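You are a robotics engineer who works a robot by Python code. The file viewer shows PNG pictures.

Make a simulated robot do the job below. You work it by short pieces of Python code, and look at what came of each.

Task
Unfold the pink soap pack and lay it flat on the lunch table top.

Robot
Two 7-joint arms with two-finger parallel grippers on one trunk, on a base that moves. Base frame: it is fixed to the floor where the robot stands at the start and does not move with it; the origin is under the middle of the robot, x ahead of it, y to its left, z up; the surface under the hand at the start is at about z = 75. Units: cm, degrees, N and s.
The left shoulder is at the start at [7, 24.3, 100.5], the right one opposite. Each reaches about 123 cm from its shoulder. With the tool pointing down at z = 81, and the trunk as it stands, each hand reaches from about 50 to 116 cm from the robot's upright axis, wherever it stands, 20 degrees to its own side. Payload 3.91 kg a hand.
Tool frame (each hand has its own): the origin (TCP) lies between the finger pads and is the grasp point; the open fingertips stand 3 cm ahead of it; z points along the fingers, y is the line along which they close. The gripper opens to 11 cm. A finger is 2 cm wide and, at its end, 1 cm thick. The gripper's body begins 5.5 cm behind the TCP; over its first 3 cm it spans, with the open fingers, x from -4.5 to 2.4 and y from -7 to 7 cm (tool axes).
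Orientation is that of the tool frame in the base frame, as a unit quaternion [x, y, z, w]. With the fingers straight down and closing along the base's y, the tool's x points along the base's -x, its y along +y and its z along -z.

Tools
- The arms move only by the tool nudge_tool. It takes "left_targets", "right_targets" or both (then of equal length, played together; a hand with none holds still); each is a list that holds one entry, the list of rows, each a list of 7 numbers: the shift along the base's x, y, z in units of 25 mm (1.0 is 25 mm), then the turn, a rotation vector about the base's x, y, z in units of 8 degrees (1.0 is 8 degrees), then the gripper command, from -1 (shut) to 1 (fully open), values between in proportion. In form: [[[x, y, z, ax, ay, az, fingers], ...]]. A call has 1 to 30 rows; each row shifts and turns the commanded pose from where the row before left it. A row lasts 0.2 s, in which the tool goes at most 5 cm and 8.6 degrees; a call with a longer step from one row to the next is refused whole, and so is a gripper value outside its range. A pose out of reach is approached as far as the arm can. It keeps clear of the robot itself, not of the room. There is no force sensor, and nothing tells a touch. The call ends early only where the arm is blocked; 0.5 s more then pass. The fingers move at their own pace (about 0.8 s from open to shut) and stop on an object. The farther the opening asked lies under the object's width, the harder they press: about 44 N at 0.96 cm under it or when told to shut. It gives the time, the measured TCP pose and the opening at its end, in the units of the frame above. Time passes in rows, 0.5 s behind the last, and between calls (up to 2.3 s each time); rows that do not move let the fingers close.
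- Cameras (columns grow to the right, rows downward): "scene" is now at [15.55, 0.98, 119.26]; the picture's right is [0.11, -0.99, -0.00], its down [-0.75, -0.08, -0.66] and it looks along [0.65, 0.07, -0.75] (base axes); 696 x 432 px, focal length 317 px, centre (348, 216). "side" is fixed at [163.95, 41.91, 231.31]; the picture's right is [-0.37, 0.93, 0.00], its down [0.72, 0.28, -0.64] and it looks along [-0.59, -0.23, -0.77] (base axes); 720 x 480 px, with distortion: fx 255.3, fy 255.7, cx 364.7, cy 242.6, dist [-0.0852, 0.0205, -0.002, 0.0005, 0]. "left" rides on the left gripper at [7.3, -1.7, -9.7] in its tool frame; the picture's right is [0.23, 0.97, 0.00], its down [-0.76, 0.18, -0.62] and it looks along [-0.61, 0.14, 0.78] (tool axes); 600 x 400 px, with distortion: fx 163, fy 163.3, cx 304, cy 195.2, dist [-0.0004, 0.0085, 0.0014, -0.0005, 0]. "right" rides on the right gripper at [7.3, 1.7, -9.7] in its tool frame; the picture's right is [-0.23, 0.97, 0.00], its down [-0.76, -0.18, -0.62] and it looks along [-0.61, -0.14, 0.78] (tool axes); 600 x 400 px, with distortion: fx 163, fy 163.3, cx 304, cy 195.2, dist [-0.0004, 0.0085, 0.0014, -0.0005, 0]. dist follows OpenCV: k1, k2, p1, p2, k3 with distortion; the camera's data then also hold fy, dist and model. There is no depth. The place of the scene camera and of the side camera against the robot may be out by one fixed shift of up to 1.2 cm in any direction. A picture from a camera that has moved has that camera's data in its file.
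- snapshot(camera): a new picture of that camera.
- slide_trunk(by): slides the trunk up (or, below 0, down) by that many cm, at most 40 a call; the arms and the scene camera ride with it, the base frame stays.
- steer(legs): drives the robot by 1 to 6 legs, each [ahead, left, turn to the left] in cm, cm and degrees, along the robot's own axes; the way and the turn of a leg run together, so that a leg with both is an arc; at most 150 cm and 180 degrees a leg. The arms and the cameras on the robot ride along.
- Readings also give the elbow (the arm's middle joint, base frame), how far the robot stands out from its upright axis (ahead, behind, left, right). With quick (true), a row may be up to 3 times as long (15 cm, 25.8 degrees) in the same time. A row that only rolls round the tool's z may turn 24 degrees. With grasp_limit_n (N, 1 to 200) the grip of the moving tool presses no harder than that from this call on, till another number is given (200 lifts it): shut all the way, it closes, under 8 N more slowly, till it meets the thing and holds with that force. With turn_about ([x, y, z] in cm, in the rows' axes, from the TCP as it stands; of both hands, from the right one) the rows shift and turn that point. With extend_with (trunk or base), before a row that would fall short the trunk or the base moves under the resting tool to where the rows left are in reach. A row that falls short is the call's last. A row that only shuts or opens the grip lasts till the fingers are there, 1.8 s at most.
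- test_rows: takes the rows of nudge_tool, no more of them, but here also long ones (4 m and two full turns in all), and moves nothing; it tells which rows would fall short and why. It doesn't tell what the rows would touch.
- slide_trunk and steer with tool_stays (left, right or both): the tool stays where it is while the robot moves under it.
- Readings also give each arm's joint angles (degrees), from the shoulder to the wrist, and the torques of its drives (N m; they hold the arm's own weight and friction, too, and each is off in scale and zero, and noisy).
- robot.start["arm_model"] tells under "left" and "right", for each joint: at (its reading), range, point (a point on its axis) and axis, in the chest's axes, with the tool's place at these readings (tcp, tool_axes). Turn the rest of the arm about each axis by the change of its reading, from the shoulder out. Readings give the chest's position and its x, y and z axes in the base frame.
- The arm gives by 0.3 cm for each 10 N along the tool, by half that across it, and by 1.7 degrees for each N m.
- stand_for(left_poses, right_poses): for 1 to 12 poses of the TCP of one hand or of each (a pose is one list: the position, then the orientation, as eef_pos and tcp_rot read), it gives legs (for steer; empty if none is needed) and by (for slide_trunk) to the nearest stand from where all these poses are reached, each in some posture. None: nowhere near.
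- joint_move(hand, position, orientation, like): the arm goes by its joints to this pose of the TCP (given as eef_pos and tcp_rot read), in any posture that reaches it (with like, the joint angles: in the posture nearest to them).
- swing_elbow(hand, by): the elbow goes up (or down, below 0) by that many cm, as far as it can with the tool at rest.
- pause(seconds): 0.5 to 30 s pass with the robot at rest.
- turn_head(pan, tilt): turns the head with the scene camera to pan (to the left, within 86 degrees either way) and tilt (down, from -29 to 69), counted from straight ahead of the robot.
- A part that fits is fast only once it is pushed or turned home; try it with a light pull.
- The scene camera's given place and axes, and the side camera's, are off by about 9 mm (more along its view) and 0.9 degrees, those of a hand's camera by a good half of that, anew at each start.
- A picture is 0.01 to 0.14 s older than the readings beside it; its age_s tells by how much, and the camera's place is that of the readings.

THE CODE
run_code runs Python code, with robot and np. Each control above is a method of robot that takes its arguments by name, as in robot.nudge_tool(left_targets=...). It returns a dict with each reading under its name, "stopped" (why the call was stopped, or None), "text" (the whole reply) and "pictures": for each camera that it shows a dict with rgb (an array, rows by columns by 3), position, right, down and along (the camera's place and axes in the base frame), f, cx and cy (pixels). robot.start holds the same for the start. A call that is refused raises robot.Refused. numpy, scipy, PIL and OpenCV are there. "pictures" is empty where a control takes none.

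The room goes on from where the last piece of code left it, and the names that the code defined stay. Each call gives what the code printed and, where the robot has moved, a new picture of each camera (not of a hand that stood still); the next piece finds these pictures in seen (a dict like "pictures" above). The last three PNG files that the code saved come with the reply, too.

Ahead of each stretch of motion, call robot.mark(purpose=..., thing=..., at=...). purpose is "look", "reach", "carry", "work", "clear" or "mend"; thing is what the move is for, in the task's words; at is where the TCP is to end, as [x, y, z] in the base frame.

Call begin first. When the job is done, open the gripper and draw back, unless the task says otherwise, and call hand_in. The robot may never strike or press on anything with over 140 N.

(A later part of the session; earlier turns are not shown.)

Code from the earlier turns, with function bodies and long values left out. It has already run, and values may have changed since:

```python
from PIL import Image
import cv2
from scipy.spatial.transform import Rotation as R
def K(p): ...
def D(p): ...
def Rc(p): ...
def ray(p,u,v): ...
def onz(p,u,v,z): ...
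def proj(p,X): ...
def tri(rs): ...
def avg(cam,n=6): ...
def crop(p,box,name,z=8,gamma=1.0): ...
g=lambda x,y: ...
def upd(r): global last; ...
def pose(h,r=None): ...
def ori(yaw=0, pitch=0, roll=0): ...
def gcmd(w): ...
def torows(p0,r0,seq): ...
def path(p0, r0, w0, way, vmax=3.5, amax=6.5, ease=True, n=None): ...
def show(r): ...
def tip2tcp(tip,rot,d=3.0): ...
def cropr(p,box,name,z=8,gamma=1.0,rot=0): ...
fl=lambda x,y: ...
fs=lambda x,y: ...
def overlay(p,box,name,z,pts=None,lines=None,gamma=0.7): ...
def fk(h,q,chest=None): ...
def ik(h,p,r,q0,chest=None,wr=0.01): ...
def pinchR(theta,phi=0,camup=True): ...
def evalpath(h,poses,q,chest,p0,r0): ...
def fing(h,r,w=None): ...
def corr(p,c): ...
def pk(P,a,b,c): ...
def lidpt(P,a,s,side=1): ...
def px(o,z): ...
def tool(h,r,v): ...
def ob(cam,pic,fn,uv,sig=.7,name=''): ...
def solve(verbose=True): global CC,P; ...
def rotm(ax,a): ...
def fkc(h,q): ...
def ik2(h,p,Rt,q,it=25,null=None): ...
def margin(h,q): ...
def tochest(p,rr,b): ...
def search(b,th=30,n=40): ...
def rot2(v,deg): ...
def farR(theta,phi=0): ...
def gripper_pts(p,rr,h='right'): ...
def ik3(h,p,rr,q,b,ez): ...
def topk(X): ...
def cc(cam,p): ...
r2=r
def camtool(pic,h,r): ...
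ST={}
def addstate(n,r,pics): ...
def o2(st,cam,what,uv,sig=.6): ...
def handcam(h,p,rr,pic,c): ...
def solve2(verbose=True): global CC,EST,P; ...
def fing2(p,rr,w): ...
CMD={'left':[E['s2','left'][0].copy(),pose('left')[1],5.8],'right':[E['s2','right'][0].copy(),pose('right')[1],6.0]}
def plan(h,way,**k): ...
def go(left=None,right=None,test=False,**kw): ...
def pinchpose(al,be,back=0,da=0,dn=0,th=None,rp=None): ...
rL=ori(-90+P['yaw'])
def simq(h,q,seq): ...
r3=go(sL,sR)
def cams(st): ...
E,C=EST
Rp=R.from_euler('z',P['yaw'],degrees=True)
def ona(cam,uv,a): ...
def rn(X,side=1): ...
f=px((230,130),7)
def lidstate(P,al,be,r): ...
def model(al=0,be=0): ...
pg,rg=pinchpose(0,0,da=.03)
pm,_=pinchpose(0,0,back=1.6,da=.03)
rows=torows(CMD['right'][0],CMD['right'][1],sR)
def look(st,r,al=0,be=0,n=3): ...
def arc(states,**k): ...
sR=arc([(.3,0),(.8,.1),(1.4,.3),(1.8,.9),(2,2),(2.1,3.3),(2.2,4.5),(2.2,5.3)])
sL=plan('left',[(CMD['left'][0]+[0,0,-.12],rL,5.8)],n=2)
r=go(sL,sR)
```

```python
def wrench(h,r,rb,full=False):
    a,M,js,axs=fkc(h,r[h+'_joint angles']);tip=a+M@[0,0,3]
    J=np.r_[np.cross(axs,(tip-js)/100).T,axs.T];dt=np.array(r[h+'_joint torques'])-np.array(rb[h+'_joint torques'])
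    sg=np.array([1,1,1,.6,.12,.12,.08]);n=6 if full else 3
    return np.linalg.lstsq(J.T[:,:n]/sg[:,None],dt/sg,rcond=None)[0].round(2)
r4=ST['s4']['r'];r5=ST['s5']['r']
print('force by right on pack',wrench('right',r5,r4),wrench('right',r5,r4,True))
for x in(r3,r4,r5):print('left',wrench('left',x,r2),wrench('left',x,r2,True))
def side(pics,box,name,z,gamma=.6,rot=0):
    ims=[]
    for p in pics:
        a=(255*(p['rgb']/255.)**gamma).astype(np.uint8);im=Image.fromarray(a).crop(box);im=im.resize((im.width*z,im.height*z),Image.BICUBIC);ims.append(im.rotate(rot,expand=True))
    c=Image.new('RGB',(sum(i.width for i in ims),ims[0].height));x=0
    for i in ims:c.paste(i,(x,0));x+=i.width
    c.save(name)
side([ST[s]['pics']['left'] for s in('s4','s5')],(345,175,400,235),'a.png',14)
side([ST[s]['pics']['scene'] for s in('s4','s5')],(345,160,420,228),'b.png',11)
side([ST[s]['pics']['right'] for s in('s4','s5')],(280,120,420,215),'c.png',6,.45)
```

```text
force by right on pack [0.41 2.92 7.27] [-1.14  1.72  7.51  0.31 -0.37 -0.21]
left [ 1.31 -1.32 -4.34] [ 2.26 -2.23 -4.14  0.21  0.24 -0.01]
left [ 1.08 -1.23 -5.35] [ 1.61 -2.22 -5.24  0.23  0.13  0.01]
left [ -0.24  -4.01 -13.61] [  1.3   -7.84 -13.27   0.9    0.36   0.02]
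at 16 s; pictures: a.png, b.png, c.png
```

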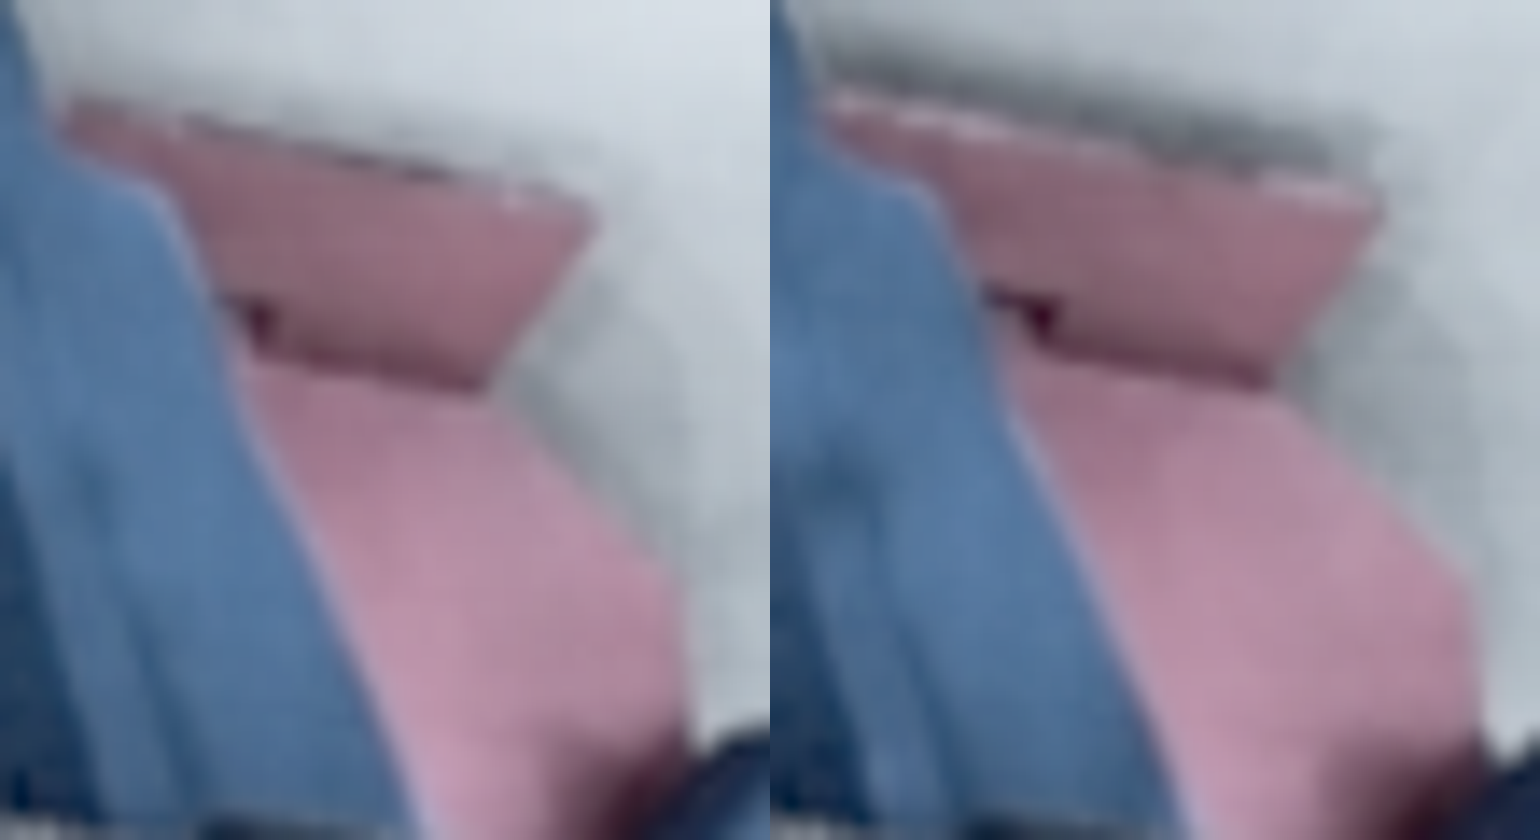

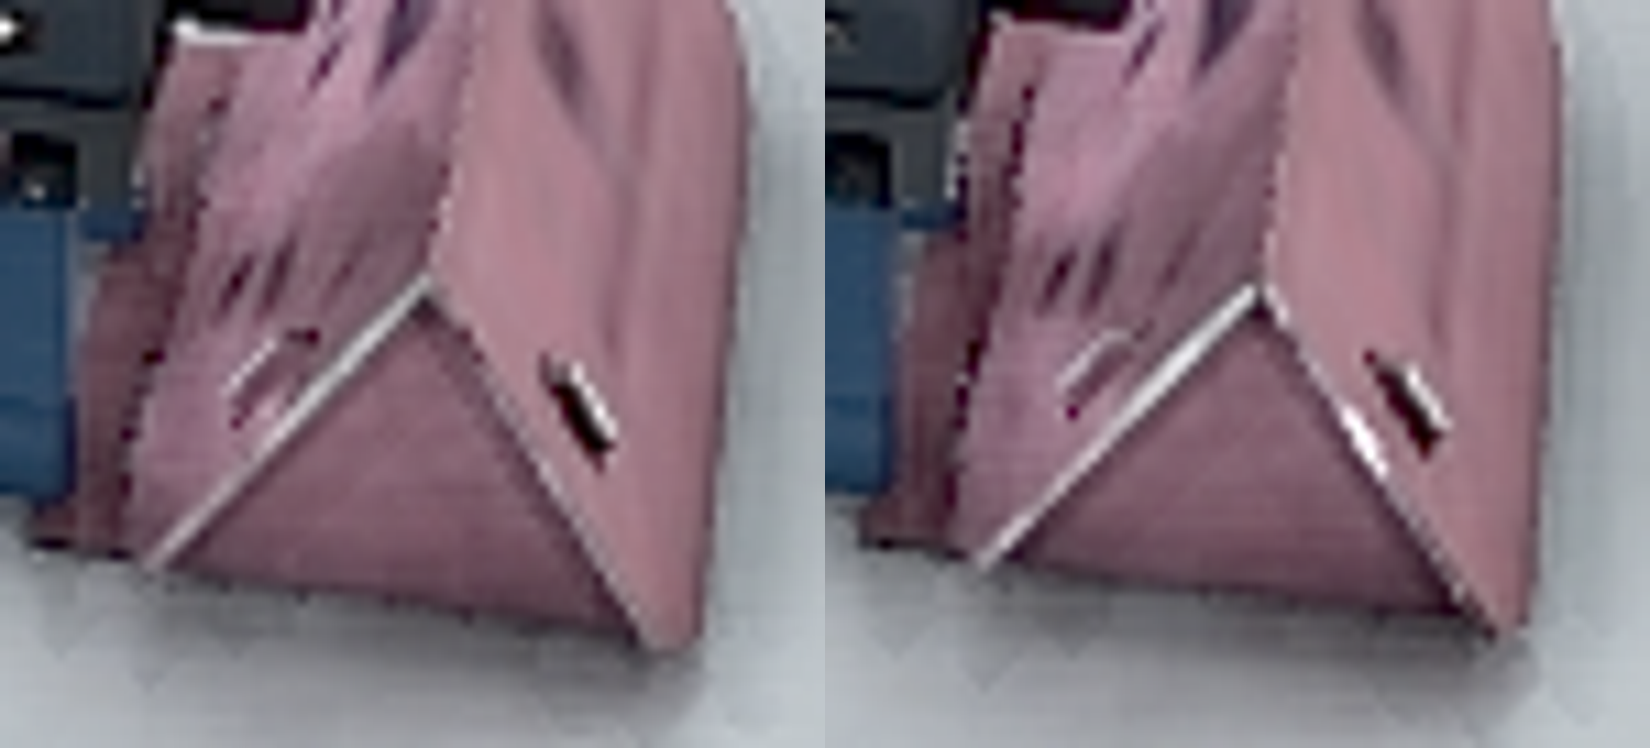

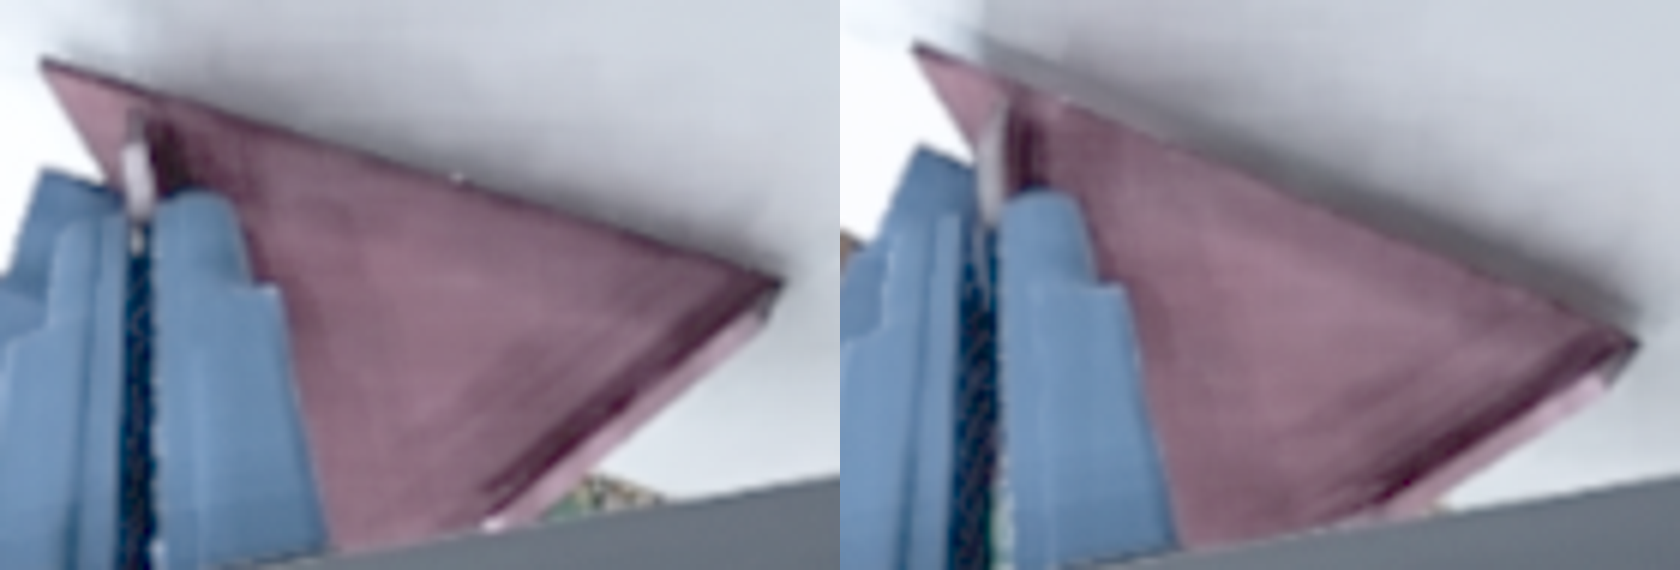

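```python
sR=arc([(1.8,3.5),(1.0,1.5),(0.2,0),(0,0)])
pl0=CMD['left'][0].copy();av=Rp.apply([1,0,0]);up=np.array([0,0,1.])
zc=78.13
def Lp(da,z): q=pl0+av*da;q[2]=z;return (q,rL,5.8)
sL=[Lp(0,pl0[2])]*3+[Lp(0,78.3),Lp(.1,78.8),Lp(1.5,78.9),Lp(3.3,78.9),Lp(4.7,78.8),Lp(4.85,78.4),Lp(4.85,78.0),Lp(4.85,77.6),Lp(4.85,77.25)]
robot.mark(purpose="mend",thing="pink soap pack (hold the ledge nearer to the pull)",at=[float(x) for x in sL[-1][0]])
r=go(sL,sR); c=look('s6',r,0,0)
overlay(c['left'],(190,130,410,240),'c.png',6,lines=model()+fing2(*ST['s6']['left'],5.8),gamma=.6)
print(wrench('right',r,r4),wrench('left',r,r2))
```

```text
t 18.6 stopped None
left [65.27, 4.31, 78.35] [0.744, 0.668, -0.002, 0.001] w 5.8 q [75.6, 34.9, -76.5, 117.0, 81.1, -99.5, -16.2] tq [35.67, 7.68, 2.83, 2.44, -0.25, 1.06, -0.67] elb [52.36, 52.26, 90.0]
right [72.37, -1.07, 79.77] [0.887, 0.057, -0.38, -0.257] w 0.29 q [83.7, 31.0, -90.6, 88.3, -41.2, 89.3, 47.4] tq [50.38, 0.27, 21.67, 3.72, 0.62, 0.03, 0.13] elb [55.09, -48.91, 95.46]
left meas-cmd [0.15 0.13 1.1 ] [-0.24  0.09 -0.22]
right meas-cmd [0.15 0.06 0.23] [-0.06  0.05 -0.32]
[-1.32 -0.84 -2.19] [  1.02  -1.57 -24.42]
at 19 s; pictures: scene, right, left, side, b.png, a.png, c.png
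```

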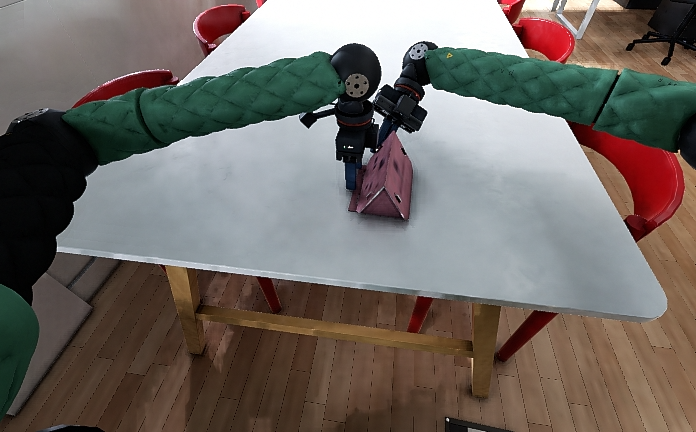

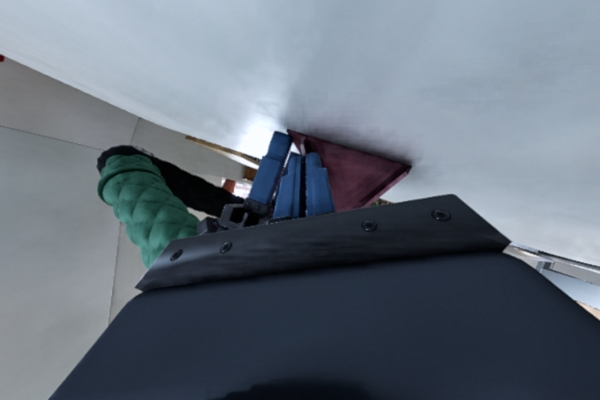

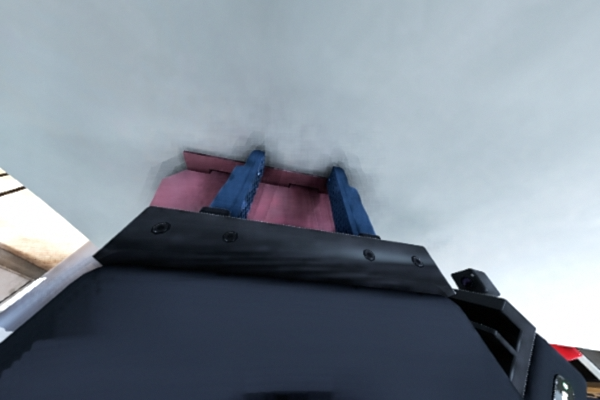

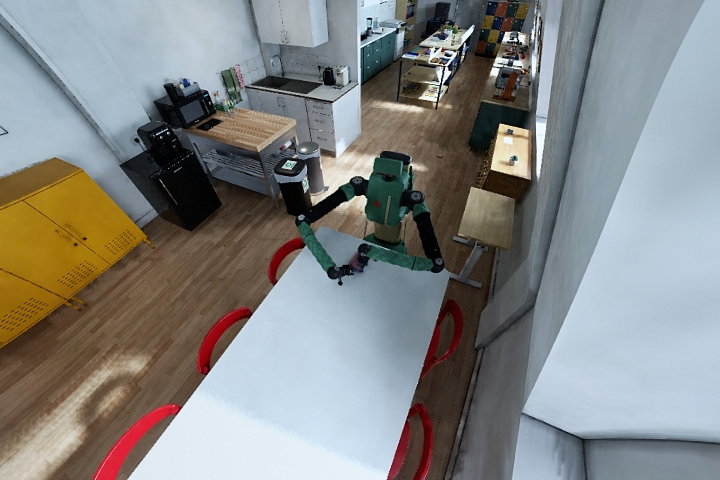

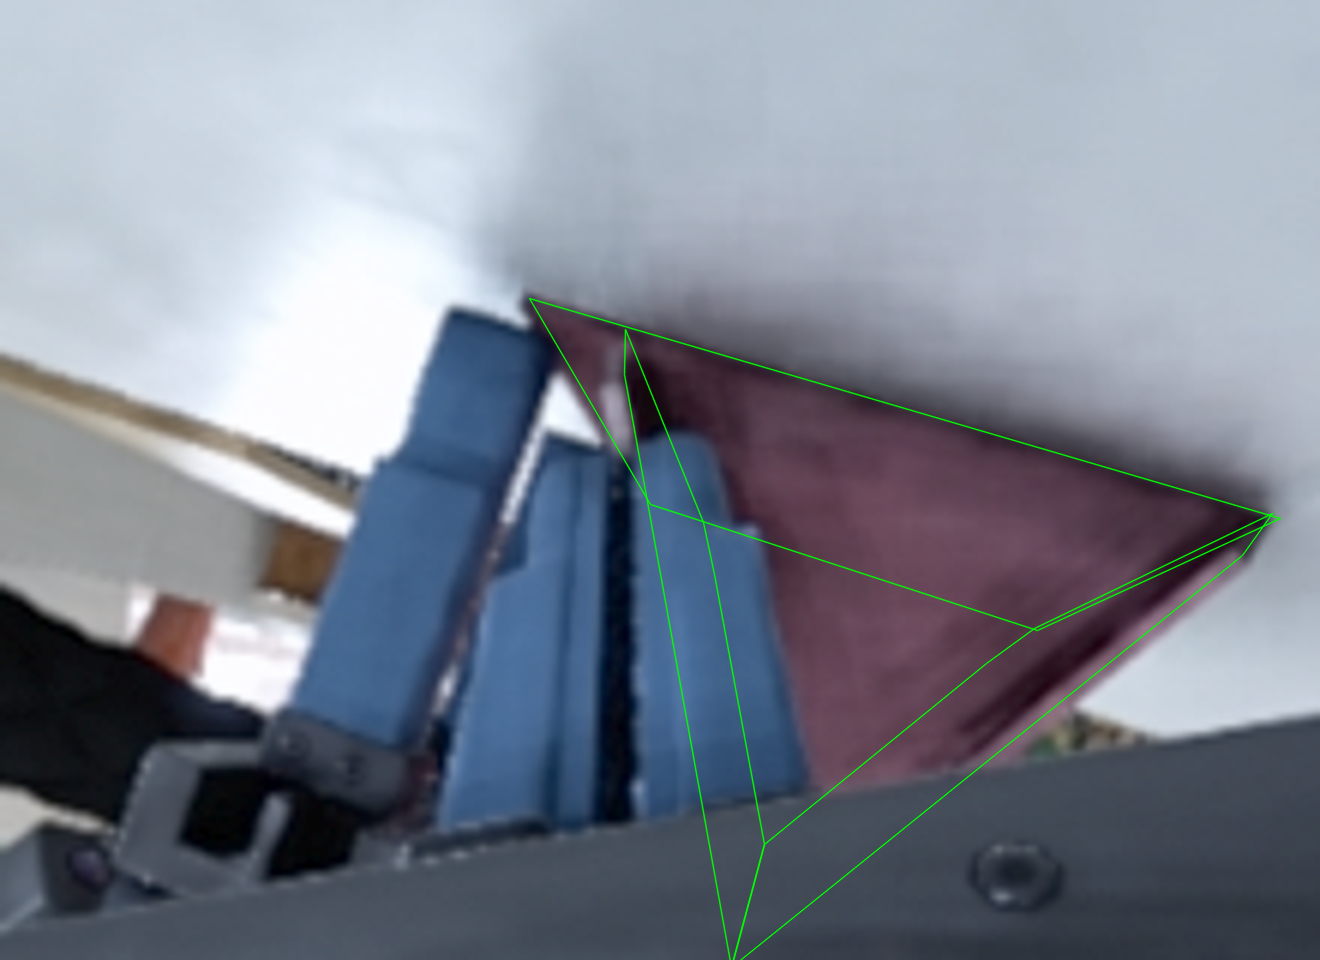

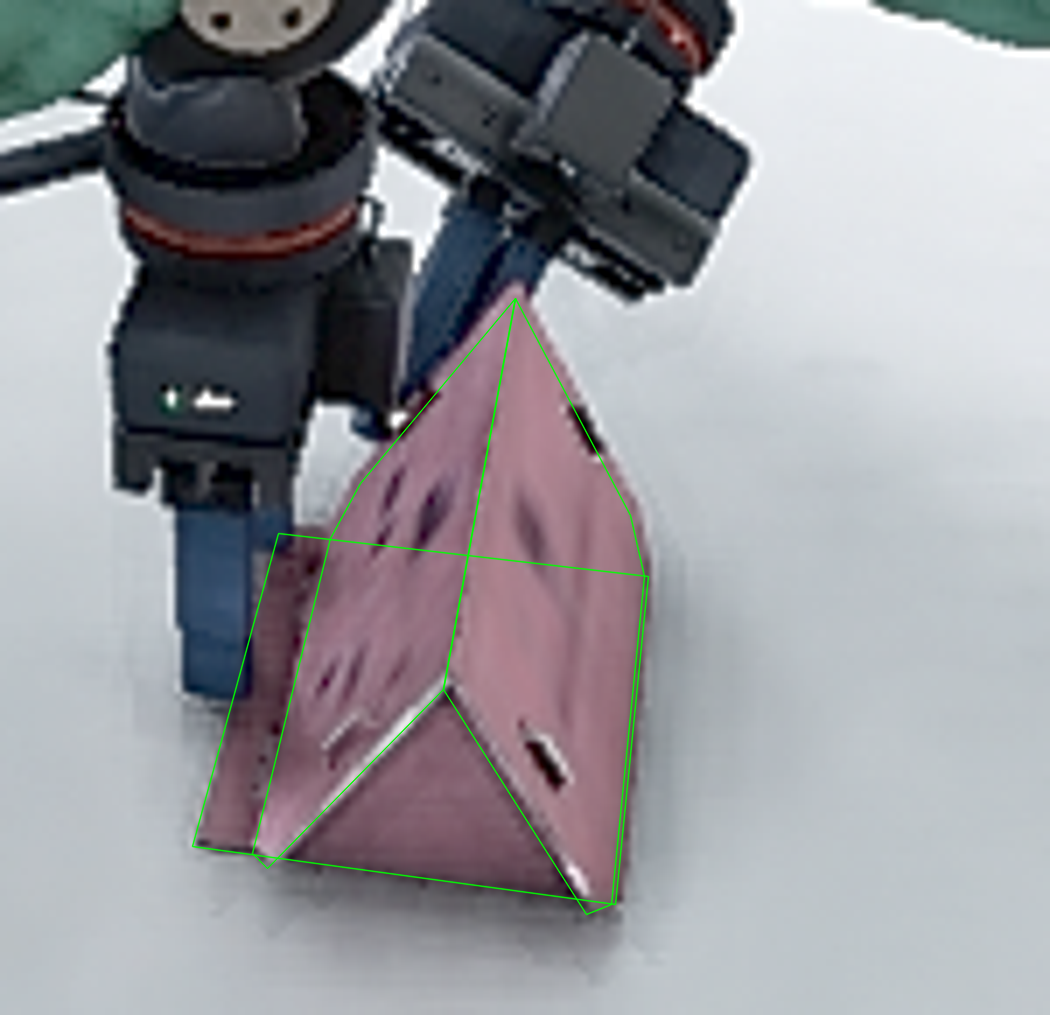

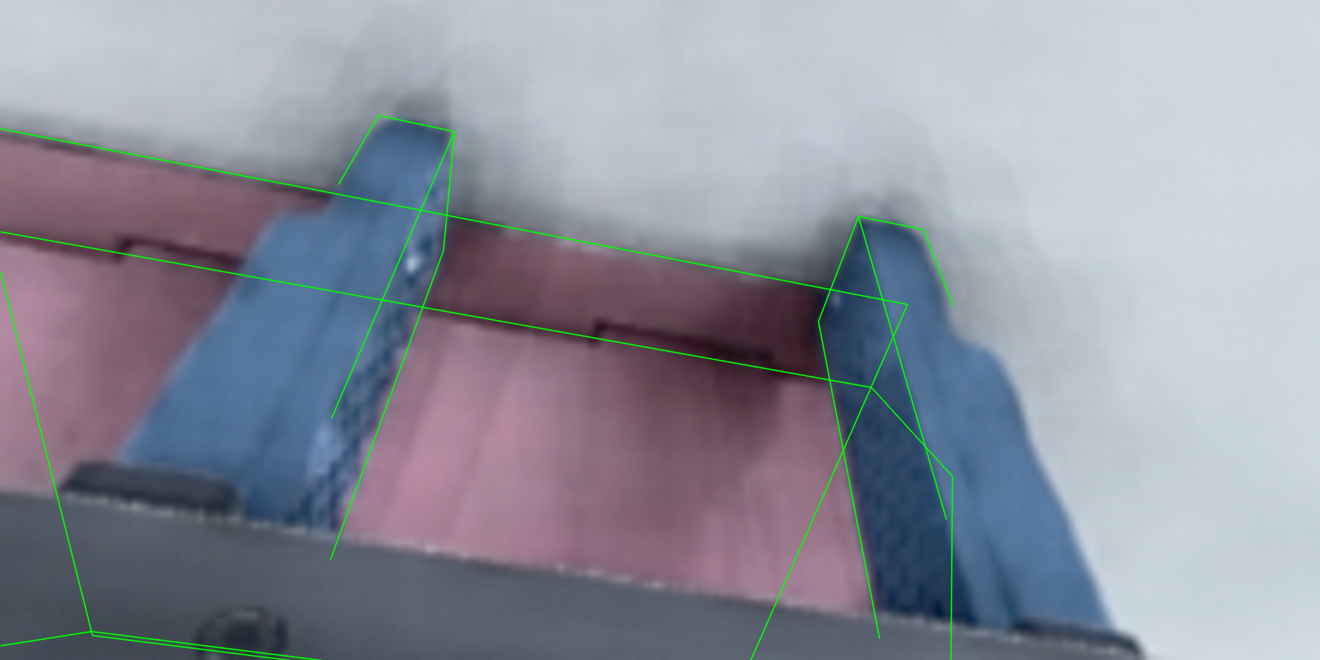

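```python
r6=r
def goR(sR,**kw):
    return go(None,sR,**kw)
sR=arc([(0,0),(0,0),(.4,0),(1.0,.2),(1.5,.8),(1.7,1.7),(1.8,2.7),(1.8,3.5)])
robot.mark(purpose="work",thing="pink soap pack (unhook and open the roof)",at=[float(x) for x in sR[-1][0]])
r=goR(sR,grasp_limit_n=40); c=look('s7',r,1.8,3.5)
overlay(c['left'],(170,130,390,240),'c.png',6,gamma=.6)
print(wrench('right',r,r4),wrench('right',r,r4,True),wrench('left',r,r2))
```

```text
t 20.7 stopped None
left [65.27, 4.31, 78.35] [0.744, 0.668, -0.002, 0.001] w 5.8 q [75.6, 35.0, -76.5, 117.1, 81.1, -99.5, -16.2] tq [38.38, 5.91, 4.21, 1.9, -0.51, 1.44, -0.63] elb [52.12, 52.41, 90.03]
right [72.3, -1.24, 79.83] [0.879, 0.075, -0.372, -0.288] w 0.37 q [82.4, 31.8, -89.0, 88.8, -40.6, 88.1, 44.5] tq [56.06, -3.58, 28.24, 5.72, 3.25, -0.76, 0.0] elb [54.7, -49.76, 94.54]
left meas-cmd [0.15 0.13 1.1 ] [-0.24  0.09 -0.22]
right meas-cmd [ 0.07 -0.2  -0.1 ] [-1.11 -0.18 -0.03]
[-2.67  4.88  8.99] [-2.68  4.33  8.48  0.29  0.    0.03] [  2.52  -3.16 -21.29]
at 21 s; pictures: scene, right, side, b.png, a.png, c.png
```

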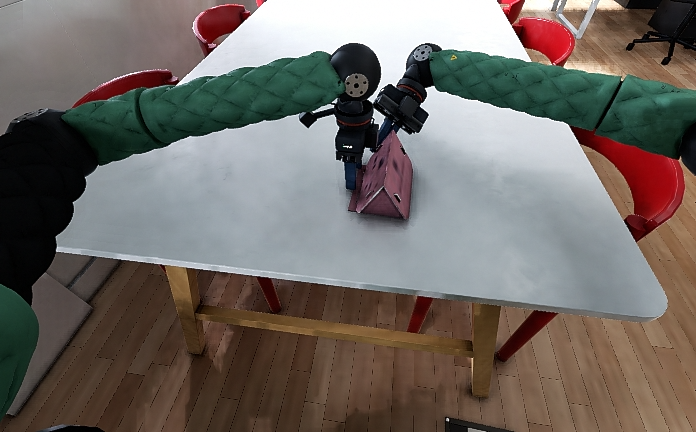

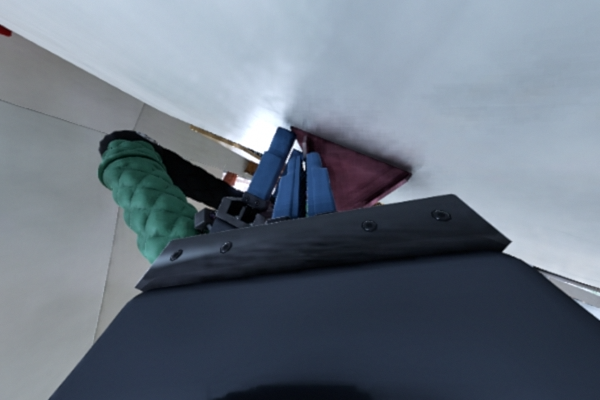

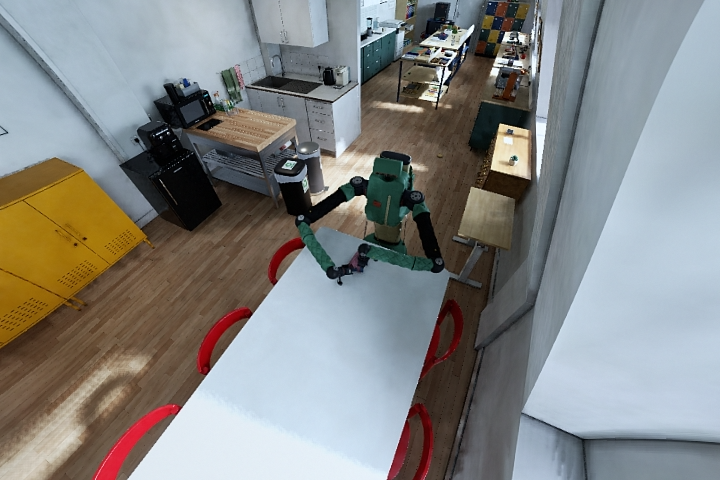

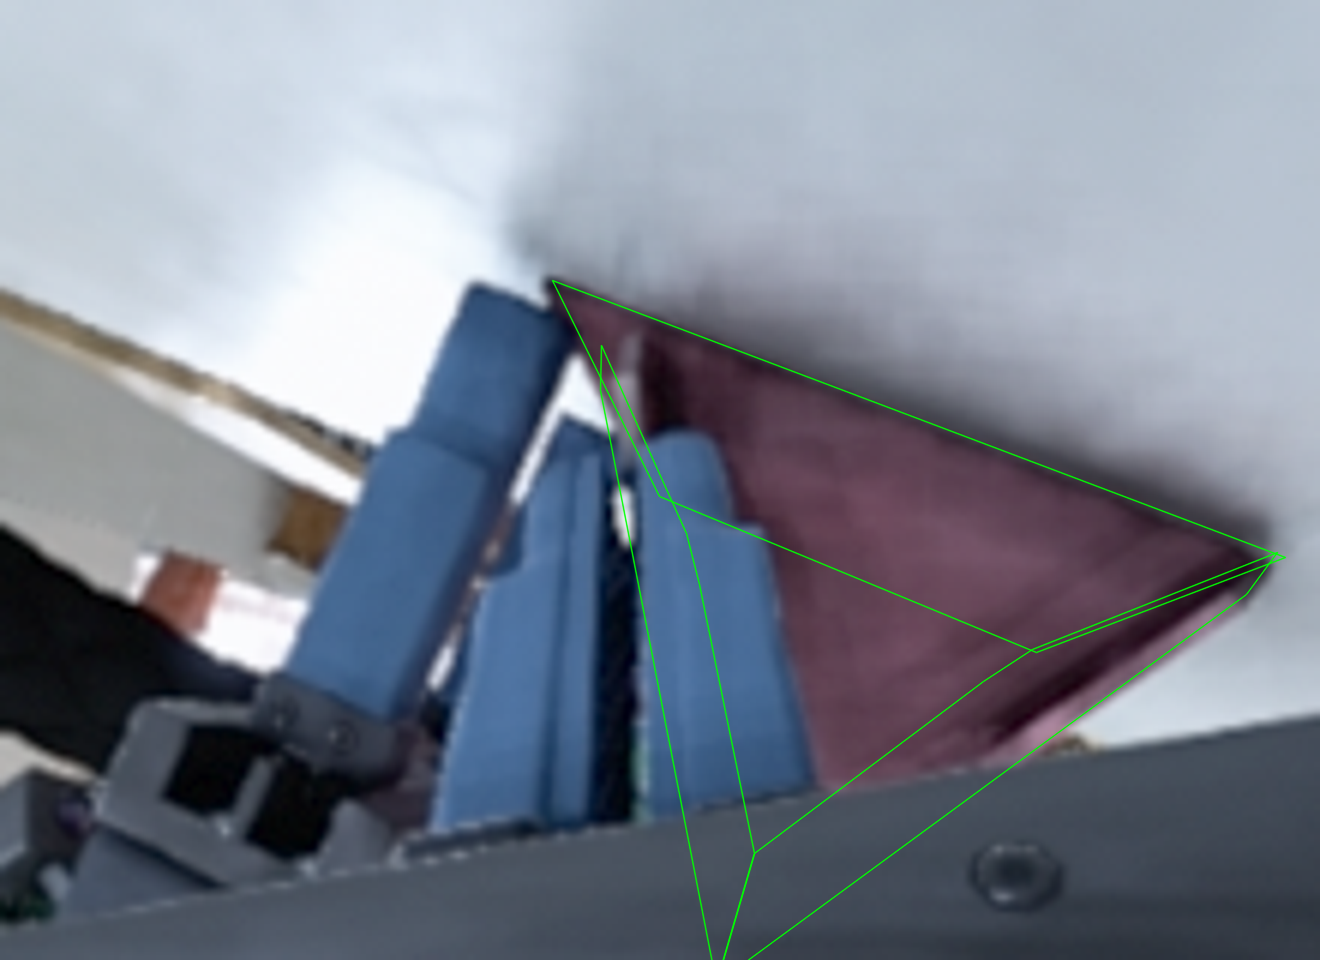

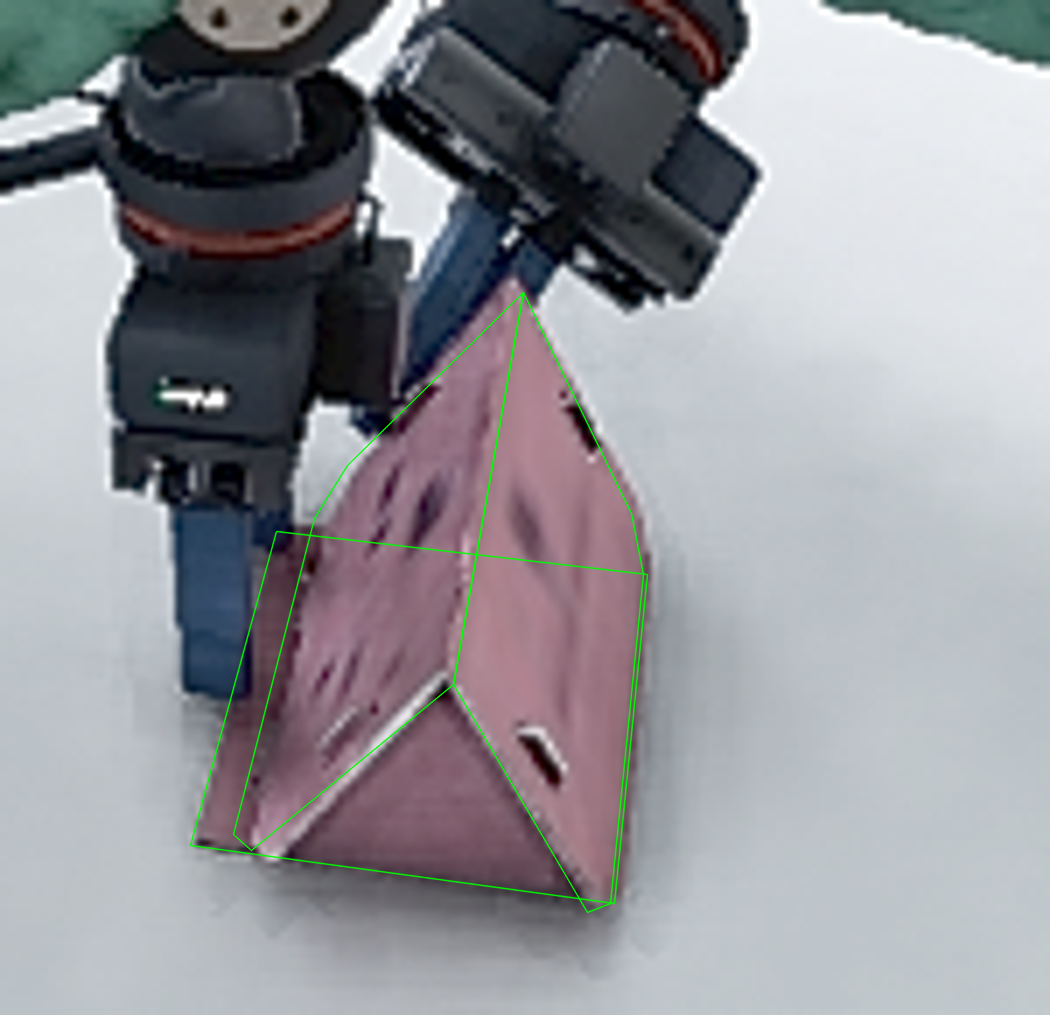

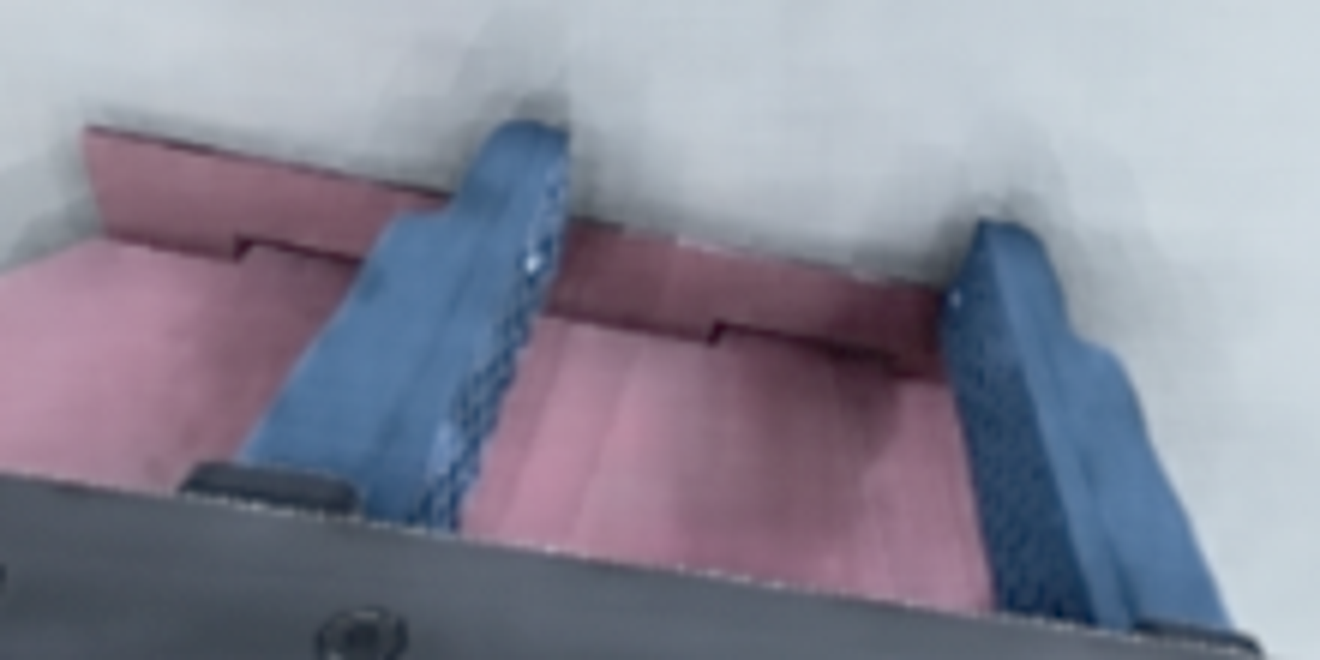

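```python
r7=r
def shift(a,b,box):
    g=lambda p:cv2.cvtColor(p['rgb'],cv2.COLOR_RGB2GRAY).astype(np.float32)
    A,B=g(a),g(b);x0,y0,x1,y1=box;M=np.array([[1,0,x0],[0,1,y0]],np.float32)
    try:
        cc_,M=cv2.findTransformECC(A[y0:y1,x0:x1],B,M,cv2.MOTION_TRANSLATION,(3,100,1e-5),None,1)
        return (M[:,2]-[x0,y0]).round(2),round(cc_,3)
    except Exception as e: return None
a,b_=ST['s6']['pics']['left'],ST['s7']['pics']['left']
for n,box in dict(flapN=(179,146,196,158),chLo=(178,164,196,175),chHi=(156,172,172,186),slotN=(204,166,216,176),slotF=(284,180,296,190),finger=(250,144,268,156)).items():print(n,shift(a,b_,box))
side([a,b_],(150,140,235,210),'a.png',10)
side([a,b_],(262,160,335,215),'b.png',11)
side([ST[s]['pics']['scene'] for s in('s6','s7')],(345,160,420,228),'c.png',11)
```

```text
flapN (array([0.37, 0.04]), 0.997)
chLo (array([-0.21,  0.03]), 0.996)
chHi (array([-0.41,  0.03]), 0.99)
slotN (array([-0.19, -0.07]), 0.994)
slotF (array([-0.16,  0.12]), 0.993)
finger (array([-0.01,  0.02]), 1.0)
at 21 s; pictures: a.png, b.png, c.png
```

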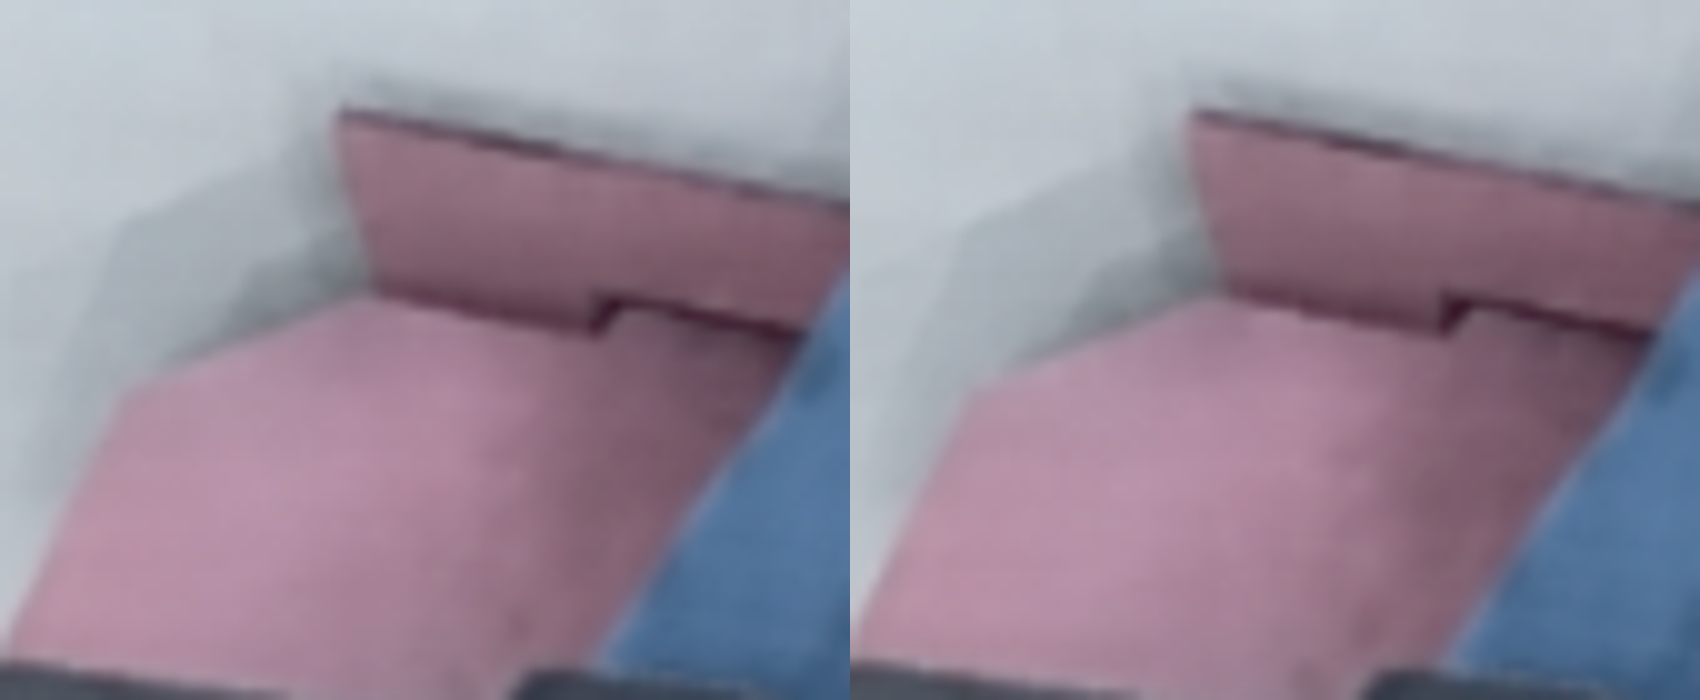

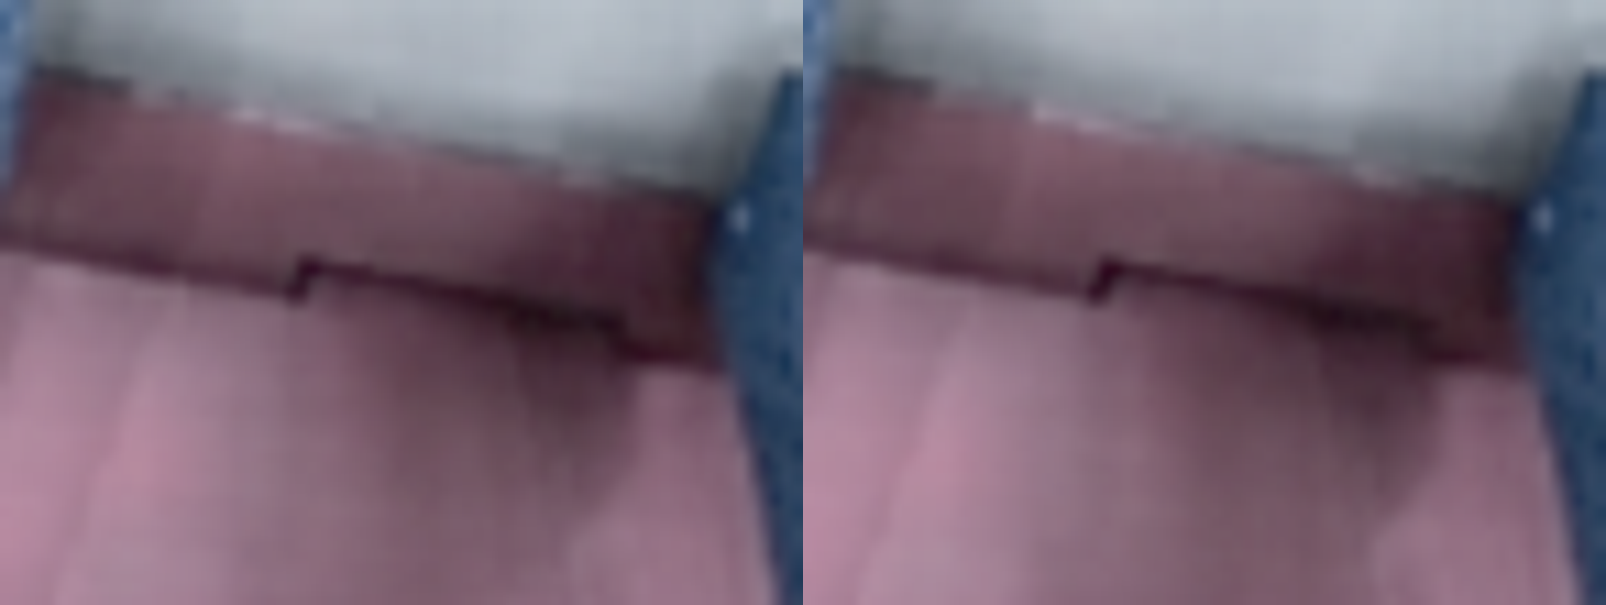

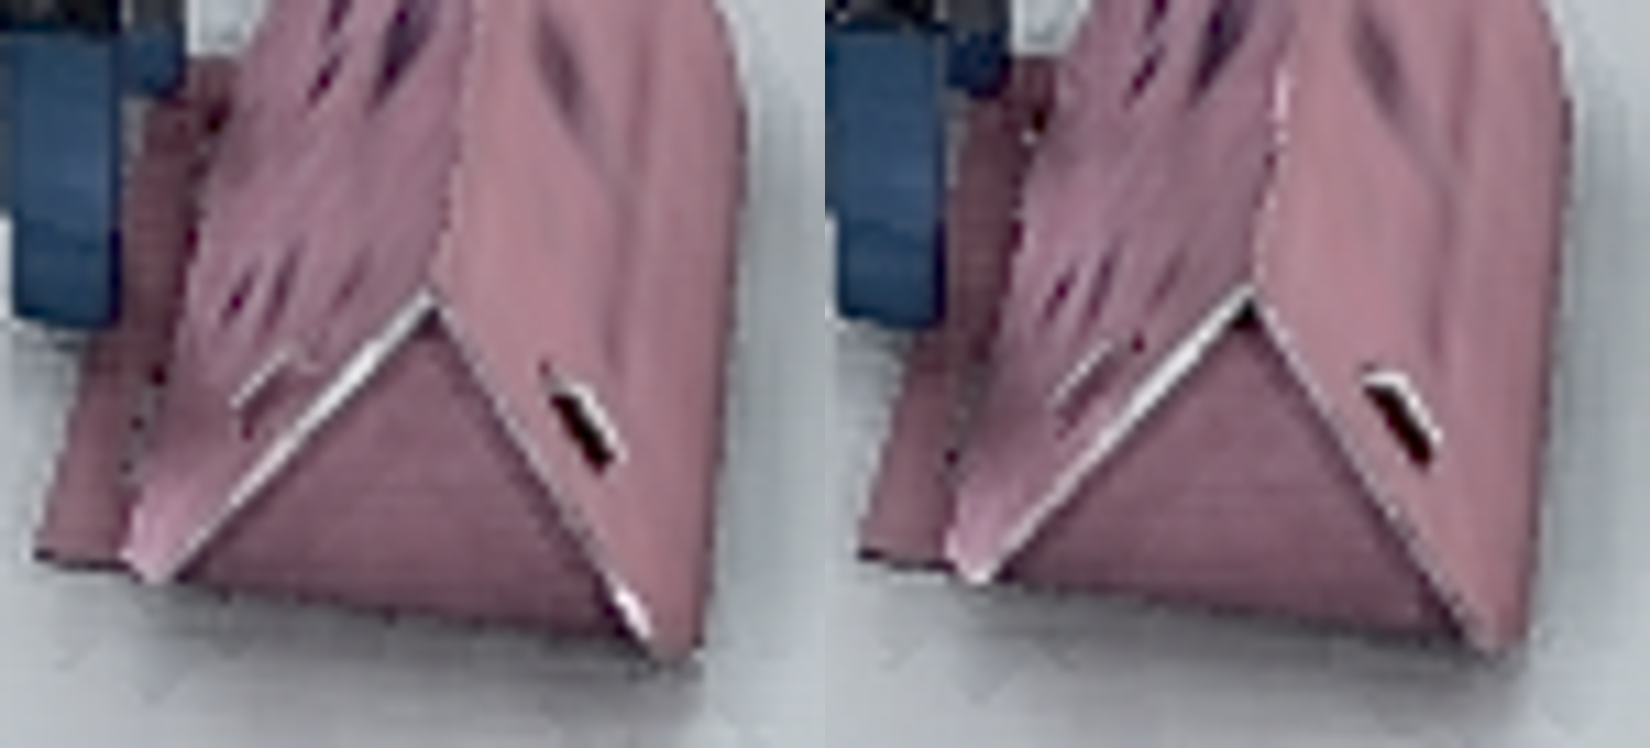

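```python
sR=arc([(1.9,4.1),(2.0,4.8),(2.15,5.5),(2.3,6.1)])
robot.mark(purpose="work",thing="pink soap pack (unhook and open the roof)",at=[float(x) for x in sR[-1][0]])
r=goR(sR); c=look('s8',r,2.3,6.1)
overlay(c['left'],(150,130,390,240),'c.png',6,gamma=.6)
print(wrench('right',r,r4),wrench('right',r,r4,True),wrench('left',r,r2))
```

```text
t 22.3 stopped None
left [65.27, 4.33, 78.35] [0.744, 0.669, -0.003, 0.002] w 5.8 q [75.5, 34.9, -76.5, 117.0, 81.1, -99.5, -16.2] tq [37.76, 7.26, 4.02, 2.54, -0.3, 1.06, -0.7] elb [51.85, 52.54, 90.09]
right [72.33, -0.88, 80.27] [0.87, 0.087, -0.367, -0.317] w 0.2 q [81.3, 32.2, -87.5, 89.0, -39.7, 86.9, 42.3] tq [50.65, 2.6, 22.53, 4.74, 1.04, 0.22, 0.09] elb [54.04, -49.82, 93.48]
left meas-cmd [0.15 0.15 1.1 ] [-0.4   0.1  -0.14]
right meas-cmd [0.09 0.04 0.15] [-0.42 -0.13 -0.16]
[-2.24 -1.48 -0.24] [-6.76 -4.86 -0.09  0.51 -0.64 -0.99] [  1.14  -1.56 -21.37]
at 22 s; pictures: scene, right, side, b.png, a.png, c.png
```

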